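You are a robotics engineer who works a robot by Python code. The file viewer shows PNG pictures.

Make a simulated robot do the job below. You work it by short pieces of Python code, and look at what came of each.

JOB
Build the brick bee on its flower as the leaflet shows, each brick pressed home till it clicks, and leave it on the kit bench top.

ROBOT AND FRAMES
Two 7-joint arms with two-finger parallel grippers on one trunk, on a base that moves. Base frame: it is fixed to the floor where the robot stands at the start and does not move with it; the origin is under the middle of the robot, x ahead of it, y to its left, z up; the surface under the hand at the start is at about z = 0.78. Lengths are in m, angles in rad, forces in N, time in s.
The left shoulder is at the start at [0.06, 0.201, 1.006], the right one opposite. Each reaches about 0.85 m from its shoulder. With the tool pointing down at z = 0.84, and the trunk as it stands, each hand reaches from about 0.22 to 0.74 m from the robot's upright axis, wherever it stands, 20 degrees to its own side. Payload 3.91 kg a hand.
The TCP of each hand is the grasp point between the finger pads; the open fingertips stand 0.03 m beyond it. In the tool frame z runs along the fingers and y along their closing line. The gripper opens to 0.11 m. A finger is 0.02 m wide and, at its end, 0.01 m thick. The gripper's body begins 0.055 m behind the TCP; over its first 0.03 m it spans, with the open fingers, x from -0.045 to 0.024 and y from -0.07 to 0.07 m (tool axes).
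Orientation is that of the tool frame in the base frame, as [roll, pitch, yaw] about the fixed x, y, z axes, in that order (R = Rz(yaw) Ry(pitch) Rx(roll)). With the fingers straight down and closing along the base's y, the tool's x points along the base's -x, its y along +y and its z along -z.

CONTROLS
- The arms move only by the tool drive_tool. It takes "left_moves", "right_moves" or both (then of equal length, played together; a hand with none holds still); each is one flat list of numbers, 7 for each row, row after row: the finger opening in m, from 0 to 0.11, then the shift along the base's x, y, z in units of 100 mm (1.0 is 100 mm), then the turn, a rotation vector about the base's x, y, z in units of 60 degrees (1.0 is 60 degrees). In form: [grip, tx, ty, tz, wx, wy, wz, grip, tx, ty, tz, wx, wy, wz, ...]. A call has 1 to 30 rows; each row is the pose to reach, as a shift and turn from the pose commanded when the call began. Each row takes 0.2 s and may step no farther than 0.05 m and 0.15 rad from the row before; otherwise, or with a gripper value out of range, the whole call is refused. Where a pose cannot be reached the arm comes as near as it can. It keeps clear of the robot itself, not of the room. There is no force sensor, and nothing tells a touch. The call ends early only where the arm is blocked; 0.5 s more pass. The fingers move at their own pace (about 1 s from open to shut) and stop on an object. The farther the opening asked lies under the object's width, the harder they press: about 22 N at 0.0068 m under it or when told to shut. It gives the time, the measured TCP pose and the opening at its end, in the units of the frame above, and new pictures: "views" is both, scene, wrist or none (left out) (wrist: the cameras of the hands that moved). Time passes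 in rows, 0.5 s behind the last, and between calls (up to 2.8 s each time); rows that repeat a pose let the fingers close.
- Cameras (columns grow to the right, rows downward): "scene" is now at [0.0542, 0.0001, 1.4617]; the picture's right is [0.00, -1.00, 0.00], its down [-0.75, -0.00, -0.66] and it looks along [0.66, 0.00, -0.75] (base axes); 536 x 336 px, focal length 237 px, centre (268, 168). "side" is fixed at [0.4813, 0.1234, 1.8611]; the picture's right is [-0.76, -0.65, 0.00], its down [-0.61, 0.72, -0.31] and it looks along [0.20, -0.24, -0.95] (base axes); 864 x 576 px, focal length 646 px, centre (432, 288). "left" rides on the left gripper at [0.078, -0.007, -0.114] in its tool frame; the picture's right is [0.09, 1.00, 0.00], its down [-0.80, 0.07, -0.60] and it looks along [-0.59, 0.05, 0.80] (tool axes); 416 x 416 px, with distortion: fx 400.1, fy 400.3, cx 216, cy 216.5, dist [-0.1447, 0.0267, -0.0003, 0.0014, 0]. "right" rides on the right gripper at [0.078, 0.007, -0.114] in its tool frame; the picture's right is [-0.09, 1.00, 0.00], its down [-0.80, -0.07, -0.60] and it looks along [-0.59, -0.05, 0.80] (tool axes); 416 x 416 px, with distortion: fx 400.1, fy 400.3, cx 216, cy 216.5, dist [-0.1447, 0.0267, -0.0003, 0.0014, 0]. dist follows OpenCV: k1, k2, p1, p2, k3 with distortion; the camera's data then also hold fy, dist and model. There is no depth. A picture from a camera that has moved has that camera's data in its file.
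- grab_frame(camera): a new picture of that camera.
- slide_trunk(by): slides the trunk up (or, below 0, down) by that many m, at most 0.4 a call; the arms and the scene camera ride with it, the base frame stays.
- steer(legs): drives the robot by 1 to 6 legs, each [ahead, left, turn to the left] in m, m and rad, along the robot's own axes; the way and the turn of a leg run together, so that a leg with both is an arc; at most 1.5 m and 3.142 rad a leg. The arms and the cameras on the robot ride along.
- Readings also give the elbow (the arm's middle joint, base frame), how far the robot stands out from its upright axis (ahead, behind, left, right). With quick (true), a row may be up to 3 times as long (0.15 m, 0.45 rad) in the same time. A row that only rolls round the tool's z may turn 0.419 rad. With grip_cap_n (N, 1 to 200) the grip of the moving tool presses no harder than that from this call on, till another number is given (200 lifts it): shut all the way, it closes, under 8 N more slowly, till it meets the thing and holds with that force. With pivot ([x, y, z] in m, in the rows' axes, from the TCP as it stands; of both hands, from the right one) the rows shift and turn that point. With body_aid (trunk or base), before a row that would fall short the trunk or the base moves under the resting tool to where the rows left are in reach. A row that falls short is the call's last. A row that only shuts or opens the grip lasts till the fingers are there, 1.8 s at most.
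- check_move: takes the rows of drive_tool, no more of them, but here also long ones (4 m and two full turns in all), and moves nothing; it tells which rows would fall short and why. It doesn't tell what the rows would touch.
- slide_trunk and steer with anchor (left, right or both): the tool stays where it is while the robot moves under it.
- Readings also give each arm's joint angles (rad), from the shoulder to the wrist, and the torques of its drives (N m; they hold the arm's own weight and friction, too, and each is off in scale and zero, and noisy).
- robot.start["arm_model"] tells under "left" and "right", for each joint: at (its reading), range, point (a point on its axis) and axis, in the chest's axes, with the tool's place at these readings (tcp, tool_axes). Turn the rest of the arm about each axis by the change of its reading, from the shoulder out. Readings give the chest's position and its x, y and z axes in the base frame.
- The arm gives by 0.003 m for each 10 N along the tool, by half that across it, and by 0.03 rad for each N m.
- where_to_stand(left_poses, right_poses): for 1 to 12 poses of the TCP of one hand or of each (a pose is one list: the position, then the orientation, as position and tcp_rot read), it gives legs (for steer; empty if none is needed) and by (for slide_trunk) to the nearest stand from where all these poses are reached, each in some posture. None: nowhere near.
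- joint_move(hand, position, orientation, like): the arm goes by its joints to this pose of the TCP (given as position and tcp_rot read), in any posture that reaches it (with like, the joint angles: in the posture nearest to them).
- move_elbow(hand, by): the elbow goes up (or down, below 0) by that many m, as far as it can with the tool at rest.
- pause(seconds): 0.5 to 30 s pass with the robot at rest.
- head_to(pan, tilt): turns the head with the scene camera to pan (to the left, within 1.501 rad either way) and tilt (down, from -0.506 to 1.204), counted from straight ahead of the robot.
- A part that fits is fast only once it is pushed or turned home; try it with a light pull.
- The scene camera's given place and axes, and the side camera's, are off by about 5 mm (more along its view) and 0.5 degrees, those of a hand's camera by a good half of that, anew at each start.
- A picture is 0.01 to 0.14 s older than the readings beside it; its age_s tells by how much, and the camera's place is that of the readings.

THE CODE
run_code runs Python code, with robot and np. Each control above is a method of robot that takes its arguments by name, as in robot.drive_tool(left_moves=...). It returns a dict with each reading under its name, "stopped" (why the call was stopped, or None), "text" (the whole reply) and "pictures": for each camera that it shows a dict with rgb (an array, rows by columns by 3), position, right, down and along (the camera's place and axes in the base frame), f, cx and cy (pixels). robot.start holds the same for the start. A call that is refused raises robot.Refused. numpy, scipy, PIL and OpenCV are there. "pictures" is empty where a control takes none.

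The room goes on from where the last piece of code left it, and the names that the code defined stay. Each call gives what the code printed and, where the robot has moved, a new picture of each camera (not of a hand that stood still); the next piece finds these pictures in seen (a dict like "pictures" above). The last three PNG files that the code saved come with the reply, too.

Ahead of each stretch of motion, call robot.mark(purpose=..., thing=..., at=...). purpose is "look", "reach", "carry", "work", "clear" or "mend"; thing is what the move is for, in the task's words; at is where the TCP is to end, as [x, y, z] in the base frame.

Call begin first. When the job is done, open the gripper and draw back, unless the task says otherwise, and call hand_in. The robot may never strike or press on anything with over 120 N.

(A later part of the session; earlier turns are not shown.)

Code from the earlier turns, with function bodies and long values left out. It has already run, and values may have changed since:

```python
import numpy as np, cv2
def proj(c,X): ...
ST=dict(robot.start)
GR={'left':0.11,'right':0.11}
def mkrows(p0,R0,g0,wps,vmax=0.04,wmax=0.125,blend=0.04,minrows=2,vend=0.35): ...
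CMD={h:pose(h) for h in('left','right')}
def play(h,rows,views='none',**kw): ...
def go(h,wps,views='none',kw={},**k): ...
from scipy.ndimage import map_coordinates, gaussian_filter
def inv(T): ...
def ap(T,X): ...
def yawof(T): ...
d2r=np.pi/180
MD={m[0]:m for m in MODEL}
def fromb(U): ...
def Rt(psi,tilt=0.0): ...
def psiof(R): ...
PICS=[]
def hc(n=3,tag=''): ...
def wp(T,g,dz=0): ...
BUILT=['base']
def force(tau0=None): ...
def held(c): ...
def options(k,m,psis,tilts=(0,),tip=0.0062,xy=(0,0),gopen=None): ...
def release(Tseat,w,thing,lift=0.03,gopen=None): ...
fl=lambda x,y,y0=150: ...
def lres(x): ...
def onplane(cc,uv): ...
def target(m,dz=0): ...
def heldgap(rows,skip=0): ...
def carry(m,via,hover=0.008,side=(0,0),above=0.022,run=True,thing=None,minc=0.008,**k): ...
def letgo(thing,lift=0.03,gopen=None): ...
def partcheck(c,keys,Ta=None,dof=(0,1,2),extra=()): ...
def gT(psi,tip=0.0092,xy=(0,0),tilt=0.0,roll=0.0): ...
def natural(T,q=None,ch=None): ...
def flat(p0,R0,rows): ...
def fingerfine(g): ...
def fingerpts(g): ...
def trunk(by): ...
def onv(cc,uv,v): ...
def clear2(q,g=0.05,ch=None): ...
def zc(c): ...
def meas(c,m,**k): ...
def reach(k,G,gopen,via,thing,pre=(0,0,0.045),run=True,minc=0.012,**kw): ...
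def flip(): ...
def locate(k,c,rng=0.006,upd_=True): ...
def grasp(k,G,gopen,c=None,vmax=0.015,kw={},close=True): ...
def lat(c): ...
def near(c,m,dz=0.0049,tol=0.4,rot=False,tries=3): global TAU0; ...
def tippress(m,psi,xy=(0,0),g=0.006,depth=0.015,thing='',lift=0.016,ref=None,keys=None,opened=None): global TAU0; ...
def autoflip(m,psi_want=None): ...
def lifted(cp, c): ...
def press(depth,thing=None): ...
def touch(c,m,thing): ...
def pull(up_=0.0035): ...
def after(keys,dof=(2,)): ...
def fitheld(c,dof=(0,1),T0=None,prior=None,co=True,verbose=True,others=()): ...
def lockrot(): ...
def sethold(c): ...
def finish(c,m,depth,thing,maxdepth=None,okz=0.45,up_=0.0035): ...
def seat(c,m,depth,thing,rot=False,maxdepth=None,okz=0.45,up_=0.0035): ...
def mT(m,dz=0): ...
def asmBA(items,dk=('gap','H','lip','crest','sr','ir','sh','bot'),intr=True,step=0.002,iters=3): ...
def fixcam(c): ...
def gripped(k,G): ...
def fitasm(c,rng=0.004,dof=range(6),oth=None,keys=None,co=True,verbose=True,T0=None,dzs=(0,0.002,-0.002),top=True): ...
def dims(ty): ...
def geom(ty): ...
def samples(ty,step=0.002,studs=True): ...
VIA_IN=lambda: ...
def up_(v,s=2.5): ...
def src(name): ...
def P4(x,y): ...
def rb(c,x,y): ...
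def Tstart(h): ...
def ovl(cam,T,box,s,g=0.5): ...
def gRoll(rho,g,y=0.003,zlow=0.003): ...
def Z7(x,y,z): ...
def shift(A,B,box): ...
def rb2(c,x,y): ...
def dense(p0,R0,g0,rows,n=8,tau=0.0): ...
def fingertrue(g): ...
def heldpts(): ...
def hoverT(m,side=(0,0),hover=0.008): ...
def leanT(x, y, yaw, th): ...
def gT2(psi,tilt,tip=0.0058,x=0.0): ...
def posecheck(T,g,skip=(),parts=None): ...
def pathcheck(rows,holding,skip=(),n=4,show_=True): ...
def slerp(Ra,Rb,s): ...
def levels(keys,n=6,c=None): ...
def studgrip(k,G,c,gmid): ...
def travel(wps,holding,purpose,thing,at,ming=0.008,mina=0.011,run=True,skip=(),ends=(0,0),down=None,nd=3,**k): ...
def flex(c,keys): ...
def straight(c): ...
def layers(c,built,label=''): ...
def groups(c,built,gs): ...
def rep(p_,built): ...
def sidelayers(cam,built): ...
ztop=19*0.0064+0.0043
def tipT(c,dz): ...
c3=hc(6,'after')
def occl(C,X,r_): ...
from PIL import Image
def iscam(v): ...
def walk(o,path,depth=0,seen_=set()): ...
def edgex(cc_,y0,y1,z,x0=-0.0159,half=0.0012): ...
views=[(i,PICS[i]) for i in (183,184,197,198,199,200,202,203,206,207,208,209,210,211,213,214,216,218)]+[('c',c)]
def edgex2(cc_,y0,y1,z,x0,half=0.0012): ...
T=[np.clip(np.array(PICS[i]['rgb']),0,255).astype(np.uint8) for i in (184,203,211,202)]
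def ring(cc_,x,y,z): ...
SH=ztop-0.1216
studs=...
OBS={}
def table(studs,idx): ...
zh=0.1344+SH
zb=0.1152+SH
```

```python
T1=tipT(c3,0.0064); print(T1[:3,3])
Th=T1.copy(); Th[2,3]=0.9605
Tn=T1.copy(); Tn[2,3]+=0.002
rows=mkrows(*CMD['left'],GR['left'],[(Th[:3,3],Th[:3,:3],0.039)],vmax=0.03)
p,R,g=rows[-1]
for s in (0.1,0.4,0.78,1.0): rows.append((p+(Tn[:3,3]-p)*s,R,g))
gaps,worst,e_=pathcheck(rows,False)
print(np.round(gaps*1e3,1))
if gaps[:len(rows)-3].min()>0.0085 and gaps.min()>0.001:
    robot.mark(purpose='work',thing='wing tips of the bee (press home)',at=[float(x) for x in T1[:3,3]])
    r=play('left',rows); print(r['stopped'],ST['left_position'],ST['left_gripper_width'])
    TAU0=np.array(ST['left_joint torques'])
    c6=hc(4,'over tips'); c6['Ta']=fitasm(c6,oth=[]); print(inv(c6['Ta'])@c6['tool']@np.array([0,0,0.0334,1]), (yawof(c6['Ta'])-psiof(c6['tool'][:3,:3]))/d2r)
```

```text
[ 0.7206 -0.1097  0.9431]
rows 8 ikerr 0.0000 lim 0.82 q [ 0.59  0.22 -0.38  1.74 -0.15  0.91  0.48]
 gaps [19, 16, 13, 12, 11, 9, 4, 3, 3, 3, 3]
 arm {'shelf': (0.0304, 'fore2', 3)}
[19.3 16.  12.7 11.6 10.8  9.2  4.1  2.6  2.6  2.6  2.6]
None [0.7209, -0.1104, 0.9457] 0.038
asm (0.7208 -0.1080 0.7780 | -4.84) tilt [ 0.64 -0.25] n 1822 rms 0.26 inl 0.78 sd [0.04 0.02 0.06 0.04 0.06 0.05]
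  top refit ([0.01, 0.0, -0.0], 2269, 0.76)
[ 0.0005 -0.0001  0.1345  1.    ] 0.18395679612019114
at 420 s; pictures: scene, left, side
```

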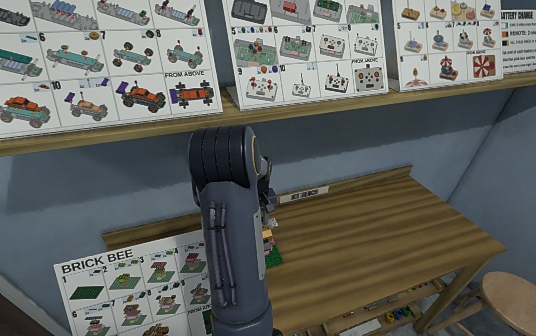

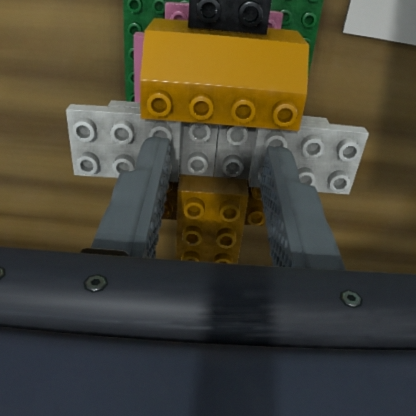

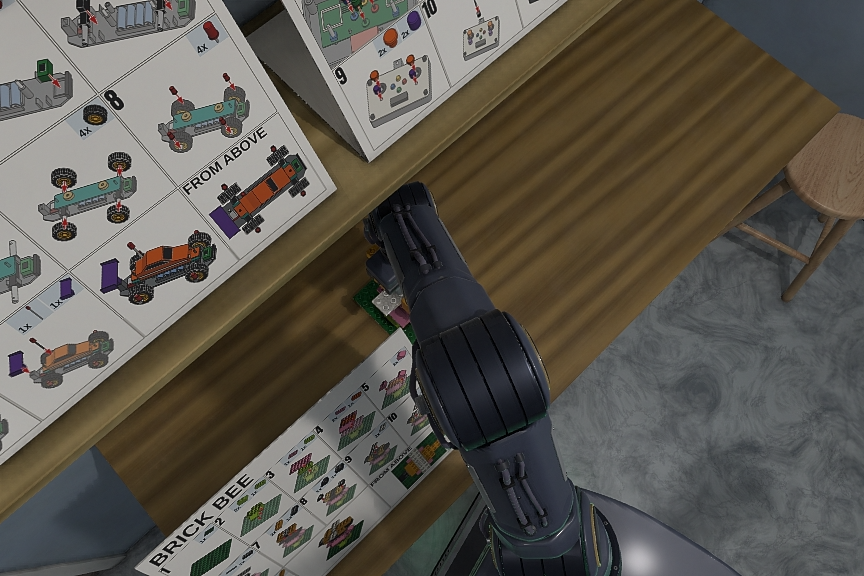

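```python
T2=T1.copy(); T2[0,3]-=0.0006; T2[2,3]+=0.0006
r=go('left',[wp(T2,0.039,-0.0205)],vmax=0.0045)
print(r['stopped'],ST['left_position'],ST['left_gripper_width'],force().round(1))
c7=hc(6,'tips pressed'); c7['Ta']=fitasm(c7,oth=[]); print(inv(c7['Ta'])@c7['tool']@np.array([0,0,0.0334,1]))
layers(c6,BUILT); layers(c7,BUILT)
for v in (c6,c7):
    e3=edgex(v,-0.062,-0.050,0.1216); e1=edgex(v,-0.046,-0.040,0.1152); e4=edgex(v,0.050,0.062,0.1216); e2=edgex(v,0.040,0.046,0.1152)
    print(v['tag'],'w3 %.2f w1 %.2f d %.2f | w4 %.2f w2 %.2f d %.2f'%(e3[0],e1[0],e3[0]-e1[0],e4[0],e2[0],e4[0]-e2[0]))
    print(' '.join('%d:%s'%(s[1]*1e3,('%.2f'%o[0] if o and o[3]<0.2 and 2.5<o[2]<3.5 else '.')) for s in studs for o in [ring(v,*s)]))
```

```text
None [0.7213, -0.1101, 0.9419] 0.0381 [-2.3  3.  44.9]
asm (0.7187 -0.1093 0.7759 | -4.93) tilt [ 0.48 -0.19] n 1812 rms 0.26 inl 0.77 sd [0.04 0.02 0.05 0.04 0.06 0.05]
  top refit ([0.01, 0.0, -0.01], 2241, 0.77)
[0.0003 0.     0.1317 1.    ]
over tips    rigid tilt [ 0.64 -0.25] top [0.54 0.01] low [ 0.42 -0.4 ] | top vs low at joint [ 0.36  0.04 -0.01 -0.42  0.08 -0.19] n 2273 537 inl 0.78 0.83 sd [0.09 0.2 ]
tips pressed rigid tilt [ 0.48 -0.19] top [ 0.3  -0.05] low [ 0.29 -0.31] | top vs low at joint [ 0.57  0.05 -0.4  -0.26 -0.01 -0.24] n 2246 566 inl 0.78 0.82 sd [0.08 0.18]
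over tips w3 0.26 w1 0.03 d 0.23 | w4 0.13 w2 0.17 d -0.04
-56:-0.12 -56:-0.02 -40:-0.11 -40:-0.11 -24:. -24:. -8:-0.26 -8:-0.36 8:-0.18 8:-0.20 24:. 24:. 40:-0.23 40:. 56:-0.26 56:-0.37
tips pressed w3 0.14 w1 0.08 d 0.06 | w4 0.10 w2 0.16 d -0.06
-56:-0.26 -56:-0.31 -40:-0.29 -40:. -24:. -24:. -8:. -8:-0.42 8:. 8:-0.35 24:. 24:. 40:-0.26 40:. 56:-0.30 56:-0.19
at 421 s; pictures: scene, left, side
```

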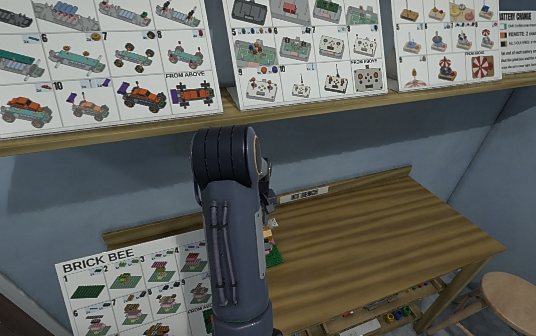

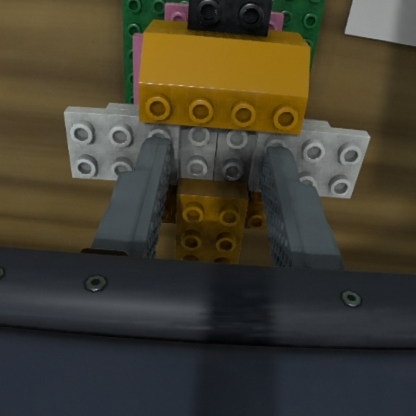

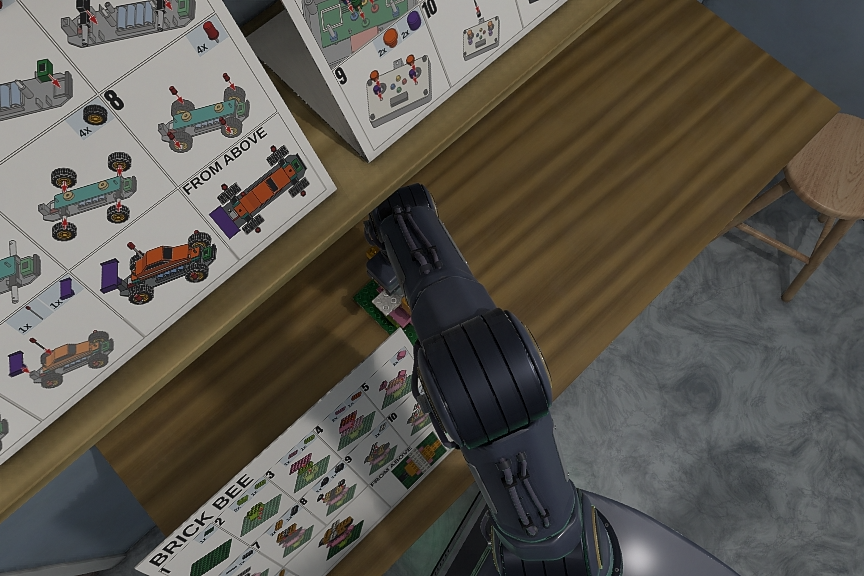

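```python
robot.mark(purpose='clear',thing='bee on its flower',at=[float(T2[0,3]),float(T2[1,3]),0.9605])
rows=[(np.array([T2[0,3],T2[1,3],z]),T2[:3,:3],0.039) for z in (0.927,0.932,0.938,0.944,0.951,0.9575,0.9605)]
r=play('left',rows)
print(r['stopped'],ST['left_position'],ST['left_gripper_width'])
c8=hc(8,'after tips'); c8['Ta']=fitasm(c8,oth=[]); print(inv(c8['Ta'])@c8['tool']@np.array([0,0,0.0334,1]))
layers(c3,BUILT); layers(c8,BUILT)
for v in (c3,c8):
    e3=edgex(v,-0.062,-0.050,0.1216); e1=edgex(v,-0.046,-0.040,0.1152); e4=edgex(v,0.050,0.062,0.1216); e2=edgex(v,0.040,0.046,0.1152)
    print(v['tag'],'w3 %.2f w1 %.2f d %.2f | w4 %.2f w2 %.2f d %.2f'%(e3[0],e1[0],e3[0]-e1[0],e4[0],e2[0],e4[0]-e2[0]))
    print(' '.join('%d:%s'%(s[1]*1e3,('%.2f'%o[0] if o and o[3]<0.2 and 2.5<o[2]<3.5 else '.')) for s in studs for o in [ring(v,*s)]))
    print('far',np.round([edgex2(v,a,b,0.128,0.0159) for a,b in((-0.062,-0.050),(-0.050,-0.038),(0.038,0.050),(0.050,0.062))],2))
```

```text
None [0.7195, -0.1104, 0.96] 0.038
asm (0.7192 -0.1091 0.7768 | -4.82) tilt [ 0.55 -0.2 ] n 2006 rms 0.25 inl 0.80 sd [0.04 0.02 0.06 0.04 0.06 0.04]
  top refit ([0.01, 0.0, -0.01], 2516, 0.81)
[-0.0007  0.0001  0.1499  1.    ]
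after        rigid tilt [ 0.57 -0.07] top [0.28 0.32] low [ 0.25 -0.17] | top vs low at joint [ 0.67 -0.12 -0.1  -0.49 -0.01 -0.25] n 1978 573 inl 0.81 0.80 sd [0.09 0.2 ]
after tips   rigid tilt [ 0.55 -0.2 ] top [ 0.47 -0.07] low [ 0.32 -0.29] | top vs low at joint [ 0.46  0.02 -0.31 -0.23  0.13 -0.27] n 2517 573 inl 0.81 0.83 sd [0.09 0.2 ]
after w3 0.14 w1 -0.09 d 0.23 | w4 0.12 w2 0.13 d -0.01
-56:-0.19 -56:-0.12 -40:-0.17 -40:-0.15 -24:-0.06 -24:-0.19 -8:-0.26 -8:. 8:-0.27 8:. 24:-0.17 24:-0.14 40:-0.22 40:-0.29 56:-0.24 56:-0.32
far [-0.13 -0.11 -0.36 -0.38]
after tips w3 0.10 w1 -0.01 d 0.11 | w4 0.14 w2 0.14 d 0.00
-56:-0.24 -56:-0.23 -40:-0.23 -40:-0.25 -24:-0.28 -24:. -8:-0.23 -8:-0.25 8:-0.21 8:-0.31 24:-0.18 24:. 40:-0.17 40:. 56:-0.26 56:-0.27
far [-0.3  -0.29 -0.35 -0.34]
at 423 s; pictures: scene, left, side
```

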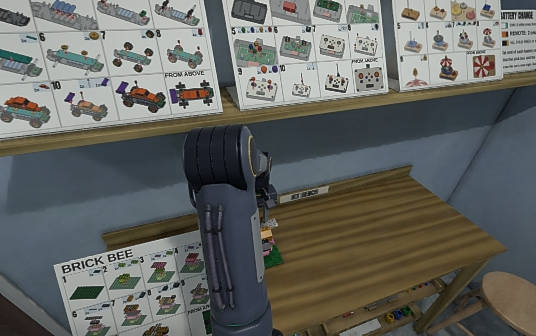

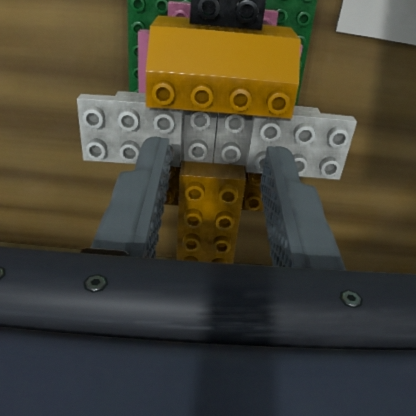

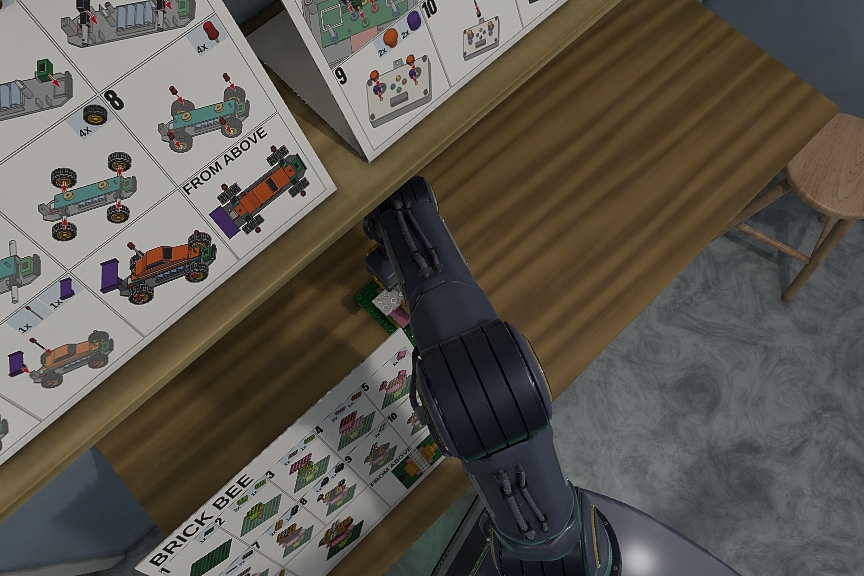

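```python
n0=len(PICS); ids={PICS[i]['tag']:i for i in range(n0-6,n0)}; print(ids)
i6,i7,i8=ids['over tips'],ids['tips pressed'],ids['after tips']
table([(0.024,-0.008,zh),(0.024,0.008,zh),(0.04,-0.008,zh),(0.04,0.008,zh),(0.056,-0.008,zh),(0.056,0.008,zh),(0.072,-0.008,zh),(0.072,0.008,zh),(0.04,-0.024,zb),(0.04,0.024,zb),(0.008,-0.008,0.1216+SH),(0.008,0.008,0.1216+SH)],(203,211,i6,i7,i8))
table([(-0.024,-0.024,zh),(-0.024,-0.008,zh),(-0.024,0.008,zh),(-0.024,0.024,zh),(-0.008,-0.008,0.1216+SH),(-0.008,0.008,0.1216+SH),(-0.056,-0.008,zb),(-0.056,0.008,zb)],(211,218,i6,i7,i8))
for k in ('leafA','stem1','leafB','stem2','pplate','orange','petalA','petalB','petalC','petalD','legs'): print(MD[k],np.round(mT(MD[k])[:3,3]*1e3,1))
T=[np.clip(255*(np.clip(np.array(PICS[i]['rgb']),0,255)/255)**0.8,0,255).astype(np.uint8)[:280] for i in (77,85,93,116)]
Image.fromarray(np.vstack([np.hstack(T[:2]),np.hstack(T[2:])])).resize((1664,1120),Image.LANCZOS).save('old.png')
```

```text
{'after': 216, 'way out': 217, 'way out 16': 218, 'over tips': 219, 'tips pressed': 220, 'after tips': 221}
        24, -8   24,  8   40, -8   40,  8   56, -8   56,  8   72, -8   72,  8   40,-24   40, 24    8, -8    8,  8
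203      -0.26    -0.28    -0.30    -0.31    -0.38    -0.29    -0.53    -0.23    -0.36    -0.48    -0.29    -0.26  tan 0.39 levels
211      -0.60    -0.39      .        .        .        .        .        .      -0.13    -0.38    -0.34    -0.33  tan 0.85 levels
219      -0.36    -0.31    -0.28    -0.17      .        .        .        .        .      -0.15    -0.36    -0.20  tan 0.74 over tips
220      -0.30    -0.24    -0.15    -0.21      .        .        .        .        .        .      -0.42    -0.35  tan 0.75 tips pressed
221      -0.29    -0.23    -0.22    -0.32    -0.33    -0.25      .        .        .      -0.35    -0.25    -0.31  tan 0.66 after tips
       -24,-24  -24, -8  -24,  8  -24, 24   -8, -8   -8,  8  -56, -8  -56,  8
211      -0.44    -0.40    -0.39    -0.43    -0.21      .      -0.30      .    tan 0.55 levels
218        .        .      -0.42    -0.40      .        .      -0.49    -0.44  tan 0.69 way out 16
219      -0.26    -0.28    -0.32    -0.31    -0.26    -0.18      .        .    tan 0.40 over tips
220      -0.17    -0.21    -0.27    -0.30      .      -0.09      .        .    tan 0.41 tips pressed
221      -0.23    -0.28    -0.28    -0.33    -0.23    -0.21      .        .    tan 0.36 after tips
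('leafA', 's22', 0, -2, 1, 0) [  0.  -32.    6.4]
('stem1', 'b24', 0, 0, 1, 0) [0.  0.  6.4]
('leafB', 's22', 0, 2, 1, 180) [ 0.  32.   6.4]
('stem2', 'b24', 0, 0, 4, 0) [ 0.   0.  25.6]
('pplate', 'p46', 0, 0, 7, 0) [ 0.   0.  44.8]
('orange', 'b24', 0, 0, 8, 0) [ 0.   0.  51.2]
('petalA', 's24', 0, -2, 8, 0) [  0.  -32.   51.2]
('petalB', 's24', 0, 2, 8, 180) [ 0.  32.  51.2]
('petalC', 's22', -3, 0, 8, -90) [-48.    0.   51.2]
('petalD', 's22', 3, 0, 8, 90) [48.   0.  51.2]
('legs', 'b24k', 0, 0, 11, 0) [ 0.   0.  70.4]
at 423 s; pictures: old.png
```

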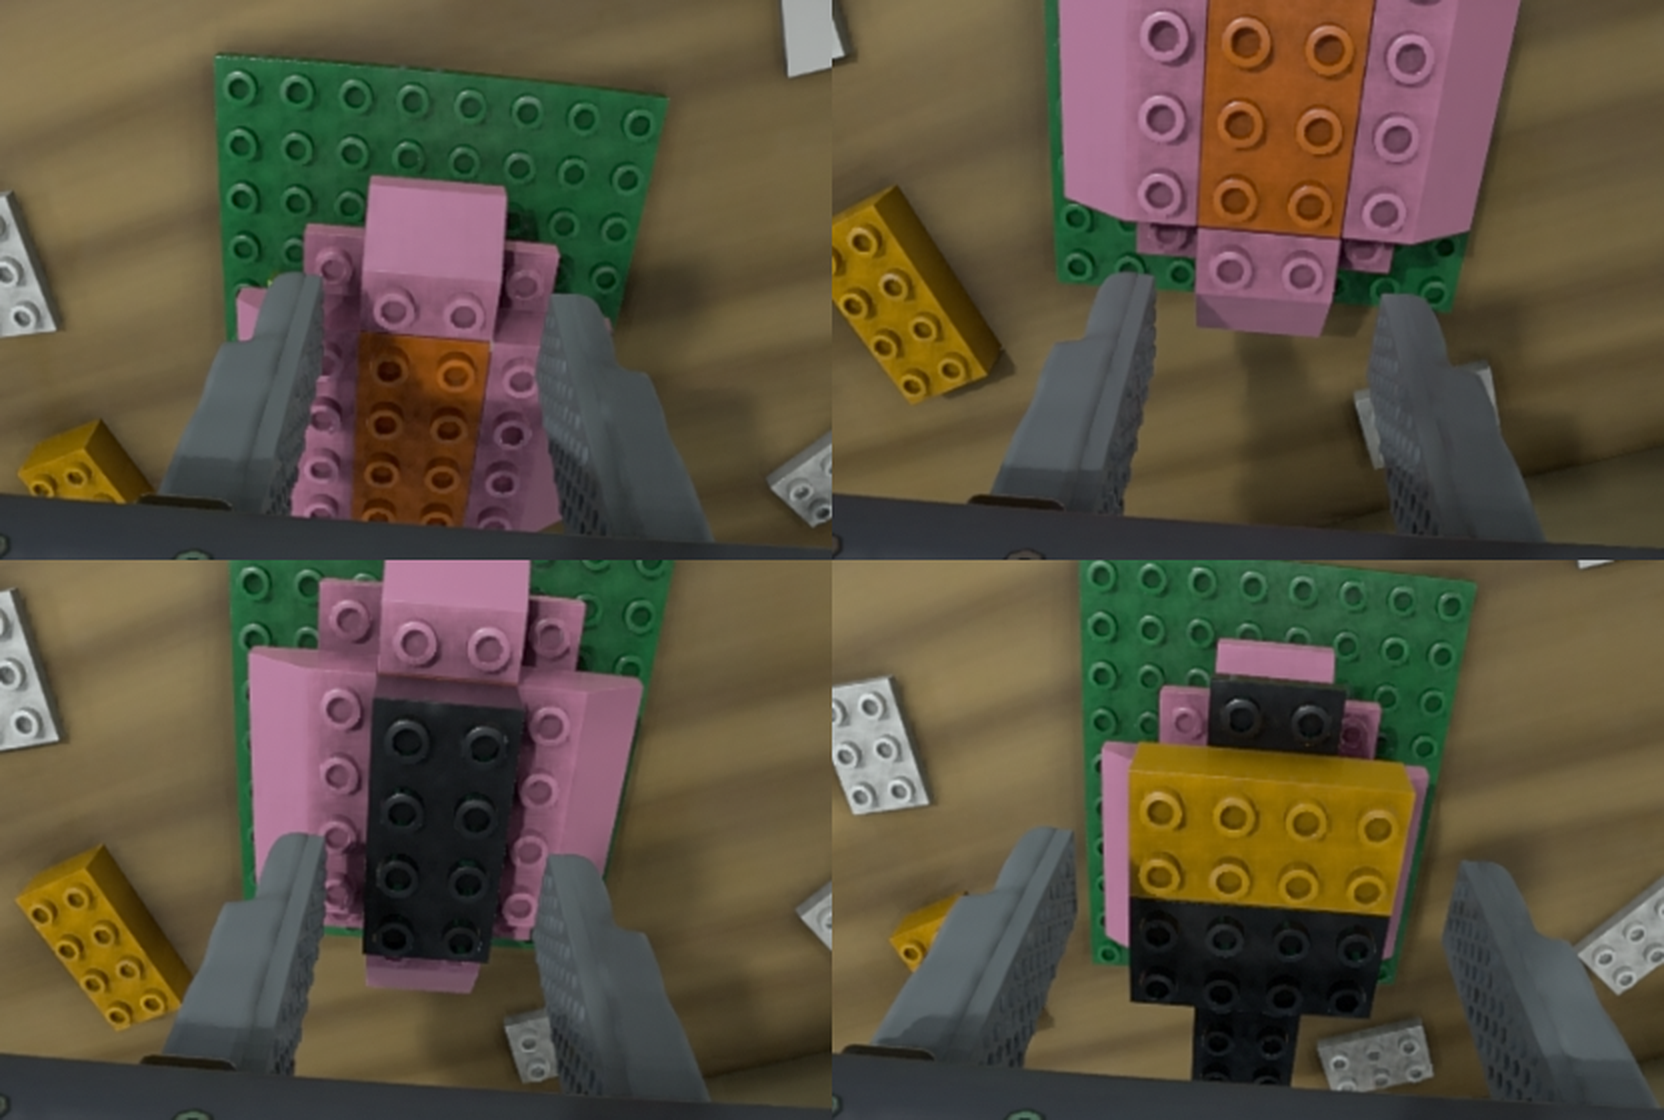

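```python
zp=0.0704+SH
S_=[(-0.04,-0.008,zp),(-0.04,0.008,zp),(-0.024,-0.008,zp),(-0.024,0.008,zp),(-0.024,-0.024,zp),(-0.024,0.024,zp),(-0.008,-0.024,zp),(-0.008,-0.008,zp),(-0.008,0.008,zp),(-0.008,0.024,zp)]
table(S_,(75,76,77,85,88,89,92,93))
S_=[(0.008,-0.024,zp),(0.008,-0.008,zp),(0.008,0.008,zp),(0.008,0.024,zp),(0.024,-0.024,zp),(0.024,-0.008,zp),(0.024,0.008,zp),(0.024,0.024,zp),(0.04,-0.008,zp),(0.04,0.008,zp)]
table(S_,(76,77,83,84,85,92,93))
```

```text
-40, -8  -40,  8  -24, -8  -24,  8  -24,-24  -24, 24   -8,-24   -8, -8   -8,  8   -8, 24
75        .       0.01     0.00     0.07      .        .        .       0.01    -0.06      .    tan 0.64 press petalC
76        .      -0.17     0.07     0.17      .        .        .       0.15     0.09      .    tan 0.67 pull petalC
77      -0.07    -0.18    -0.15    -0.24      .      -0.22    -0.20    -0.38    -0.11    -0.16  tan 0.52 after petalC
85        .        .        .        .        .        .      -0.32    -0.31    -0.26    -0.26  tan -0.03 after petalD
88      -0.07    -0.18      .        .      -0.25    -0.20    -0.29      .        .        .    tan 0.26 hover legs
89       0.00    -0.06      .        .      -0.20    -0.24      .        .        .        .    tan 0.25 near legs
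92      -0.04    -0.08      .        .      -0.23    -0.25      .        .        .        .    tan 0.26 pull legs
93      -0.05    -0.07      .        .      -0.17    -0.20    -0.35      .        .      -0.25  tan 0.21 after legs
         8,-24    8, -8    8,  8    8, 24   24,-24   24, -8   24,  8   24, 24   40, -8   40,  8
76        .        .        .        .        .        .        .        .        .        .    tan 1.04 pull petalC
77      -0.34    -0.31    -0.16    -0.24      .        .        .      -0.10      .        .    tan 0.81 after petalC
83      -0.21    -0.21    -0.19    -0.21    -0.25    -0.23    -0.20    -0.19    -0.30    -0.23  tan 0.33 press petalD
84      -0.14    -0.24    -0.27    -0.38    -0.08    -0.16    -0.23    -0.32     0.50     0.54  tan 0.32 pull petalD
85      -0.32    -0.32    -0.23    -0.26    -0.30    -0.25    -0.25    -0.27    -0.02    -0.10  tan 0.26 after petalD
92        .        .        .        .        .        .        .        .      -0.97      .    tan 0.58 pull legs
93      -0.49      .        .      -0.30      .        .        .      -0.33      .        .    tan 0.48 after legs
at 423 s; pictures: none, as the robot has not moved
```

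```python
G=geom('s22')
print(type(G), [type(x) for x in G] if isinstance(G,(tuple,list)) else list(G.keys()))
def edgec(cc_,P0,P1,n_,half=0.0012):
    im=np.array(cc_['rgb']).astype(np.float32); Ta=cc_['Ta']; P0=np.array(P0);P1=np.array(P1); n_=np.array(n_,float)
    xs=np.arange(-half,half+1e-9,0.00004); ss=np.linspace(0,1,60)
    P=(P0+ss[:,None,None]*(P1-P0)+xs[None,:,None]*n_).reshape(-1,3); uv=proj(cc_,ap(Ta,P))
    t=np.stack([map_coordinates(im[...,k],[uv[:,1],uv[:,0]],order=1,mode='nearest').reshape(60,-1).mean(0) for k in range(3)],1).sum(1)/3
    d=np.abs(np.gradient(t)); d=np.clip(d-0.4*d.max(),0,None)
    return round(float((d*xs).sum()/d.sum()*1e3),2),int(t[-1]-t[0])
for i in (82,83,84,85,88,92,93):
    v=PICS[i]; C=ap(inv(v['Ta']),np.array([v['position']]))[0]
    print(i,v['tag'],'tan %.2f'%((0.064-C[0])/(C[2]-0.055)),'lip',edgec(v,(0.064,-0.008,0.0546),(0.064,0.008,0.0546),(1,0,0)),'ridge',edgec(v,(0.048,-0.014,0.0704),(0.048,0.014,0.0704),(1,0,0)),
      'pplate far',edgec(v,(0.048,-0.031,0.0512),(0.048,-0.024,0.0512),(1,0,0)),edgec(v,(0.048,0.025,0.0512),(0.048,0.031,0.0512),(1,0,0)))
print([ (i,PICS[i]['tag']) for i in (72,77,88,93)])
for i in (76,77,88,92,93):
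    v=PICS[i]; C=ap(inv(v['Ta']),np.array([v['position']]))[0]
    print(i,v['tag'],'tan %.2f'%((-0.064-C[0])/(C[2]-0.055)),'C bottom',edgec(v,(-0.064,-0.008,0.0512),(-0.064,0.008,0.0512),(1,0,0)),'ridge',edgec(v,(-0.048,-0.014,0.0704),(-0.048,0.014,0.0704),(1,0,0)))
T=[np.clip(255*(np.clip(np.array(PICS[i]['rgb']),0,255)/255)**0.7,0,255).astype(np.uint8)[:280] for i in (194,174,164,155)]
Image.fromarray(np.vstack([np.hstack(T[:2]),np.hstack(T[2:])])).resize((1664,1120),Image.LANCZOS).save('old.png')
```

```text
<class 'tuple'> [<class 'numpy.ndarray'>, <class 'list'>, <class 'numpy.ndarray'>, <class 'numpy.ndarray'>]
82 touch petalD tan 0.64 lip (0.99, -2) ridge (-1.11, 0) pplate far (0.24, 4) (0.13, 11)
83 press petalD tan 0.66 lip (-0.66, -2) ridge (-0.07, -7) pplate far (-0.25, 2) (-0.16, 9)
84 pull petalD tan 0.65 lip (0.07, -4) ridge (0.66, -8) pplate far (0.32, 1) (0.1, 11)
85 after petalD tan 0.54 lip (1.14, -3) ridge (0.12, -19) pplate far (-0.38, -49) (-0.27, -65)
88 hover legs tan 0.81 lip (0.05, 2) ridge (-0.09, 0) pplate far (0.23, 0) (0.28, 0)
92 pull legs tan 0.85 lip (0.61, 4) ridge (-0.41, 51) pplate far (-0.37, 0) (0.82, -3)
93 after legs tan 0.72 lip (0.59, 0) ridge (0.03, 17) pplate far (-0.3, -35) (-0.3, -42)
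[(72, 'hover petalC'), (77, 'after petalC'), (88, 'hover legs'), (93, 'after legs')]
76 pull petalC tan 0.42 C bottom (0.36, 71) ridge (0.13, -25)
77 after petalC tan 0.33 C bottom (0.17, 66) ridge (0.31, -21)
88 hover legs tan 0.09 C bottom (0.26, 0) ridge (0.25, -19)
92 pull legs tan 0.09 C bottom (0.12, 0) ridge (0.34, -17)
93 after legs tan 0.07 C bottom (0.48, 0) ridge (0.36, -18)
at 423 s; pictures: old.png
```

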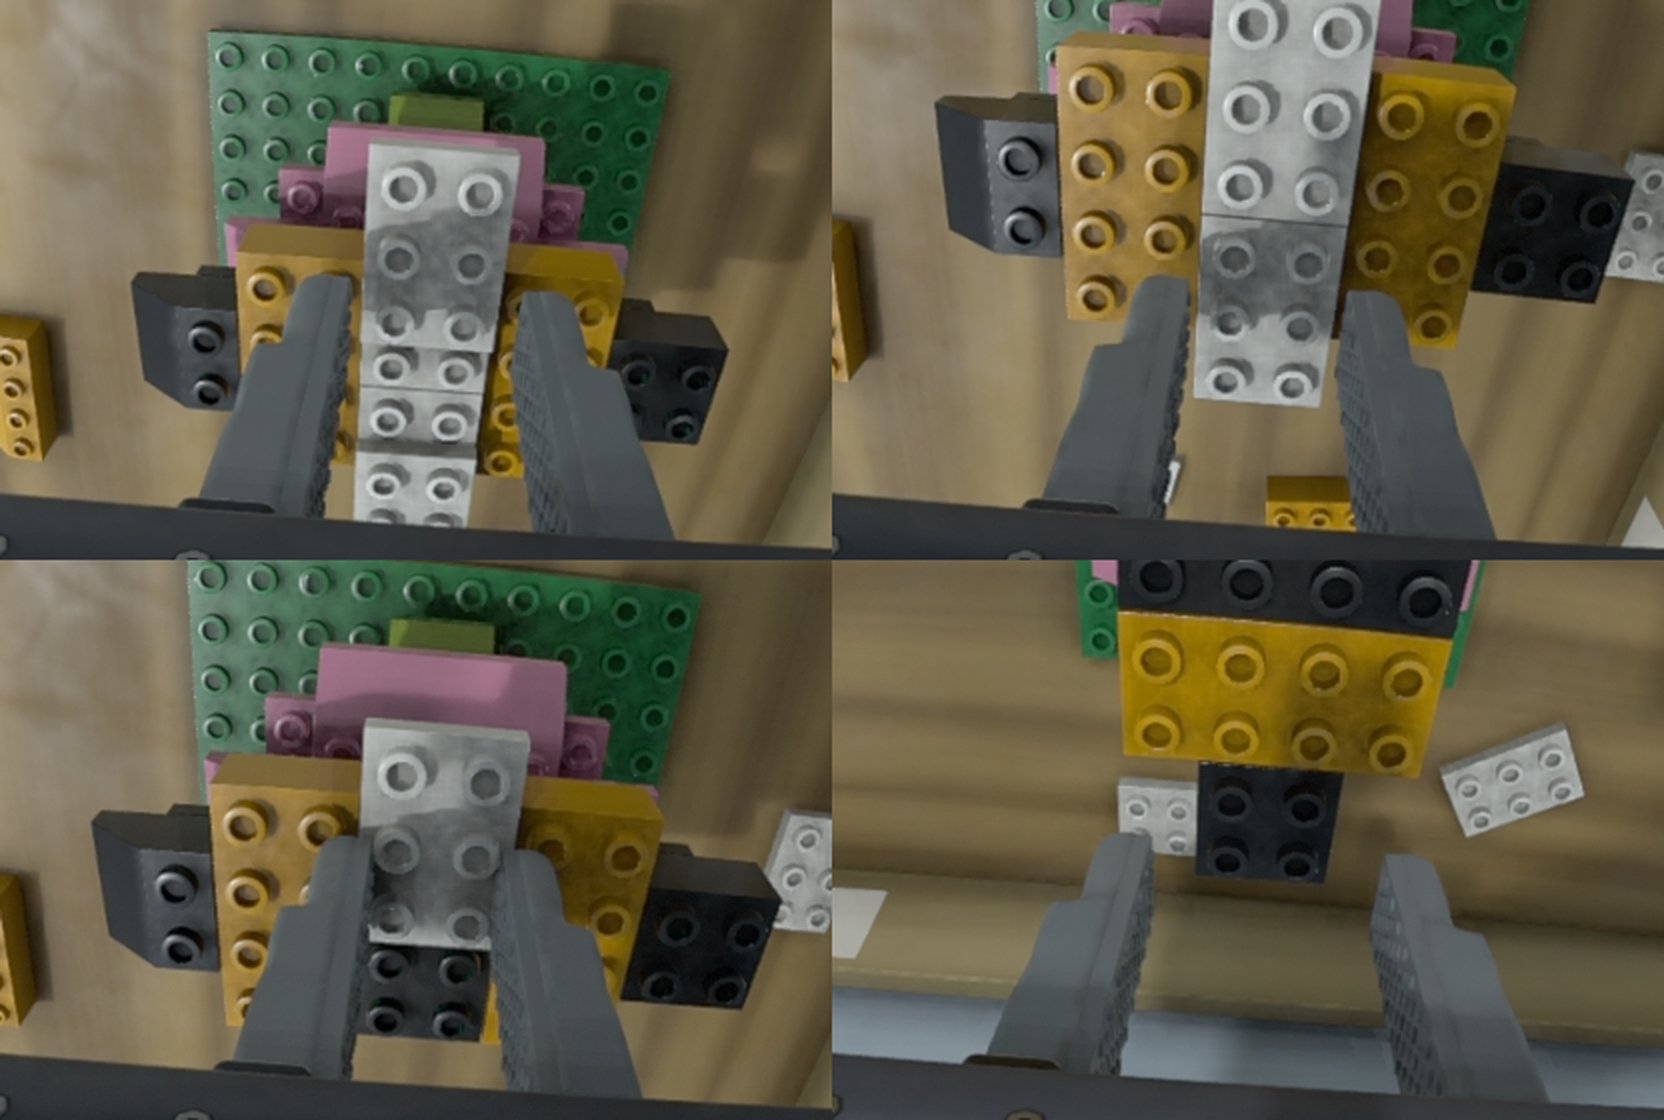

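```python
for i in (189,190,191,192,193,194):
    v=PICS[i]; C=ap(inv(v['Ta']),np.array([v['position']]))[0]
    print(i,v['tag'],'tan %.2f'%((C[1]-0.016)/(C[2]-0.051)),'D',edgec(v,(0.051,0.016,0.0512),(0.062,0.016,0.0512),(0,1,0)),'pplate+',edgec(v,(0.036,0.032,0.0448),(0.046,0.032,0.0448),(0,1,0)),
          '| C',edgec(v,(-0.051,0.016,0.0512),(-0.062,0.016,0.0512),(0,1,0)),'pplate-',edgec(v,(-0.036,0.032,0.0448),(-0.046,0.032,0.0448),(0,1,0)),
          '| B',edgec(v,(-0.030,0.048,0.0512),(-0.018,0.048,0.0512),(0,1,0)),edgec(v,(0.030,0.048,0.0512),(0.018,0.048,0.0512),(0,1,0)))
for i,SS in ((85,[(0.04,-0.008,zp),(0.04,0.008,zp),(0.024,-0.008,zp),(0.024,0.008,zp),(0.024,-0.024,zp),(0.024,0.024,zp)]),(83,[(0.04,-0.008,zp),(0.04,0.008,zp),(0.024,-0.008,zp),(0.024,0.008,zp)]),(93,[(-0.04,-0.008,zp),(-0.04,0.008,zp),(-0.024,-0.024,zp),(-0.024,0.024,zp)])):
    print(i,[tuple(np.round(ring(PICS[i],*s)[:3],2).tolist()) for s in SS])
```

```text
189 hover w4 tan 0.44 D (0.32, -39) pplate+ (0.35, -41) | C (0.05, 14) pplate- (0.23, -10) | B (0.32, -41) (0.35, -60)
190 near w4 tan 0.43 D (0.27, -39) pplate+ (0.32, -43) | C (-0.06, 11) pplate- (0.28, -15) | B (0.25, -36) (0.35, -58)
191 touch w4 tan 0.43 D (0.25, -38) pplate+ (0.19, -38) | C (-0.18, 14) pplate- (0.29, -7) | B (0.16, -42) (0.24, -59)
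192 press w4 tan 0.43 D (-0.08, -41) pplate+ (0.06, -43) | C (0.03, 6) pplate- (-0.18, -13) | B (-0.04, -42) (0.06, -59)
193 pull w4 tan 0.43 D (-0.09, -42) pplate+ (0.07, -45) | C (-0.07, 6) pplate- (-0.15, -18) | B (-0.07, -42) (0.02, -62)
194 levels tan 0.40 D (0.12, -44) pplate+ (0.07, -38) | C (0.17, 0) pplate- (0.16, -13) | B (-0.03, -33) (0.04, -59)
85 [(-0.02, -0.18, 2.99), (-0.1, -0.08, 2.98), (-0.25, -0.23, 2.97), (-0.25, -0.27, 3.0), (-0.3, -0.15, 2.97), (-0.27, -0.28, 3.0)]
83 [(-0.3, -0.16, 2.97), (-0.23, -0.21, 2.95), (-0.23, -0.27, 2.98), (-0.2, -0.25, 2.97)]
93 [(-0.05, -0.17, 2.91), (-0.07, -0.22, 2.91), (-0.17, -0.03, 2.98), (-0.2, -0.35, 2.97)]
at 423 s; pictures: none, as the robot has not moved
```

```python
wps=[(fromb([0.215,-0.135,0.974]),Rt(-7*d2r),0.055),(fromb([0.09,-0.25,1.02]),Rt(-18*d2r),0.11)]
ok=travel(wps,False,'clear','bee on its flower',wps[-1][0],ming=0.009)
print(ok,ST['left_position'],ST['left_gripper_width'])
```

```text
rows 9 ikerr 0.0000 lim 0.77 q [ 0.06  0.17 -0.07  1.82 -0.37  1.13  1.16]
 gaps [12, 13, 17, 21, 31, 55, 63, 87, 99, 99, 99, 99]
 arm {'shelf': (0.032, 'fore2', 0)}
True [0.5066, -0.2584, 1.0215] 0.1099
at 425 s; pictures: scene, left, side
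```

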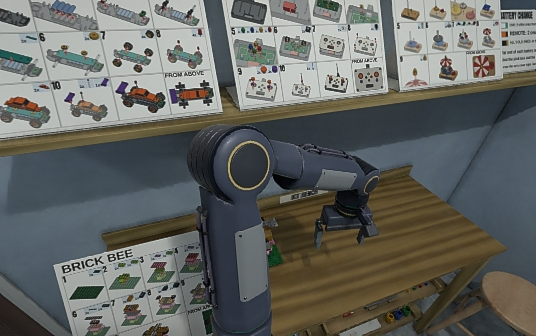

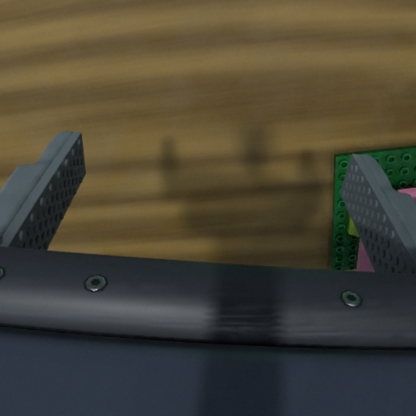

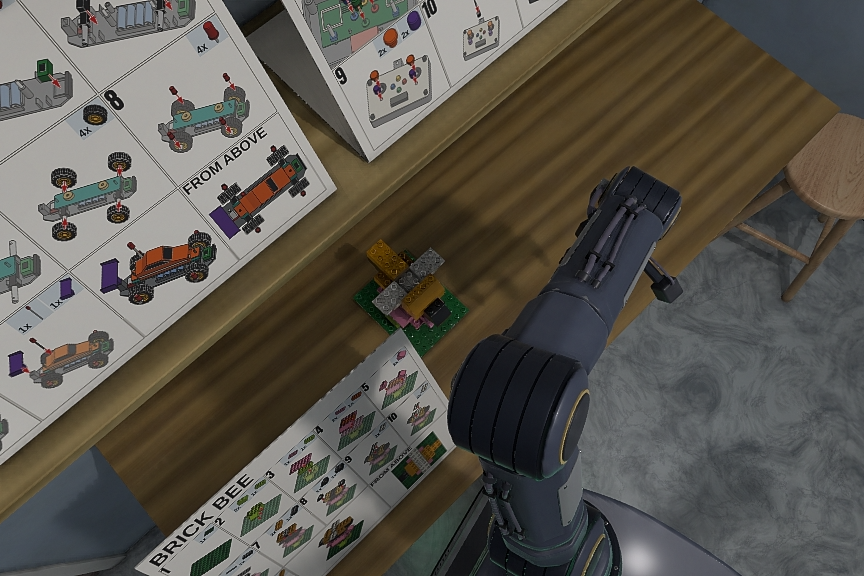

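```python
ims=[np.array(robot.grab_frame(camera='side')['pictures']['side']['rgb']).astype(float) for _ in range(8)]
im=np.mean(ims,0); im=np.clip(255*(im/190)**0.75,0,255).astype(np.uint8)
A=Image.fromarray(im[225:365,340:480]).resize((840,840),Image.LANCZOS); B=Image.fromarray(im[370:510,335:475]).resize((840,840),Image.LANCZOS)
W=Image.new('RGB',(1680,840)); W.paste(A,(0,0)); W.paste(B,(840,0)); W.save('final.png')
```

```text
at 425 s; pictures: final.png
```

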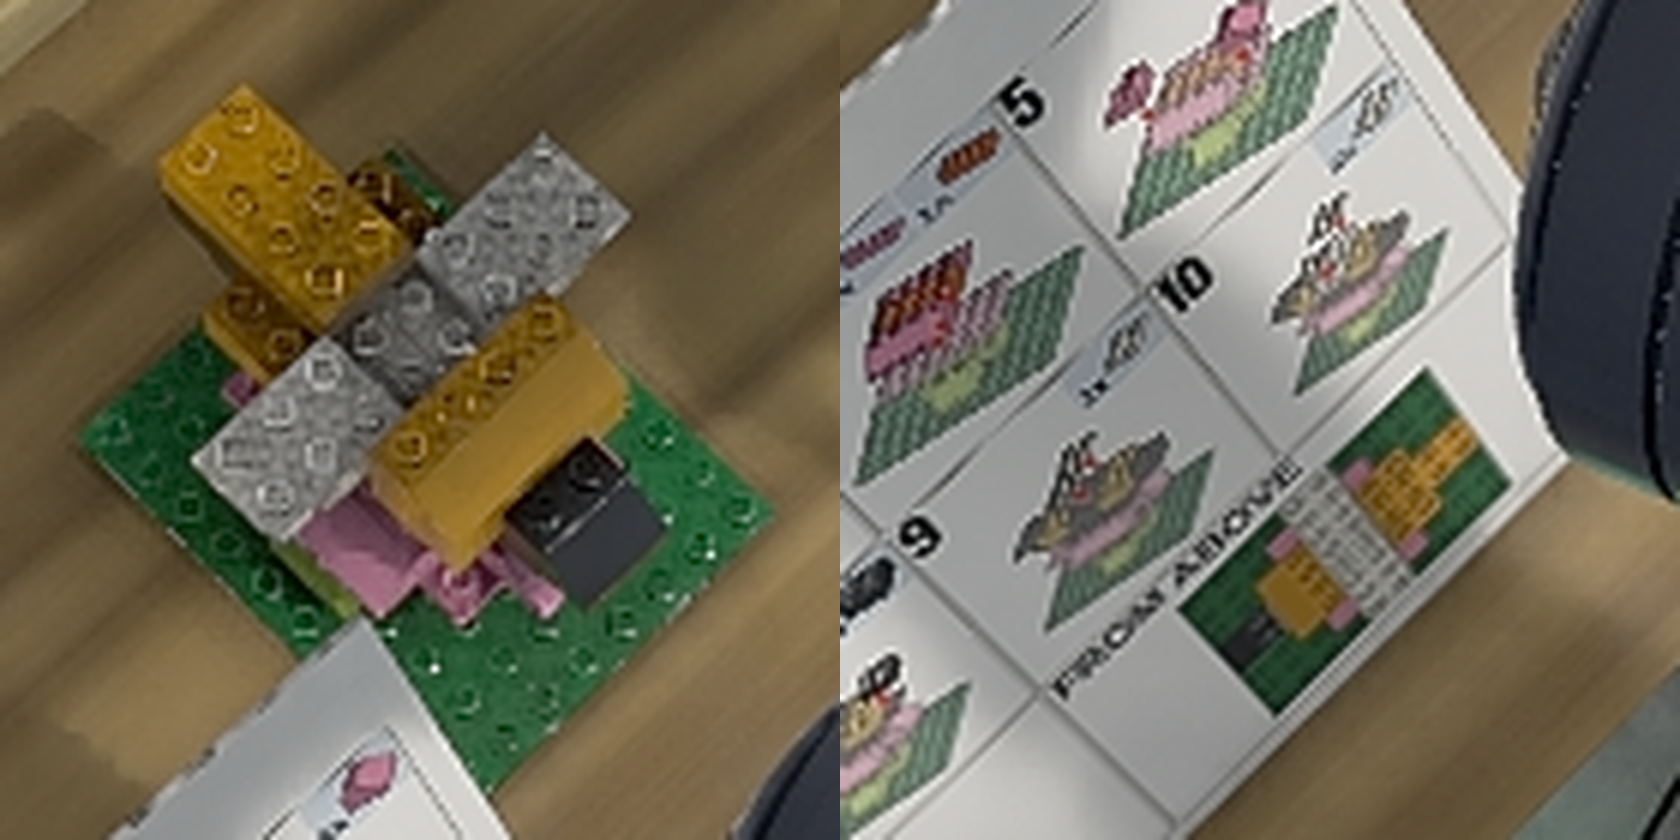

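Request:
hand_in()

```text
Handed in.
```

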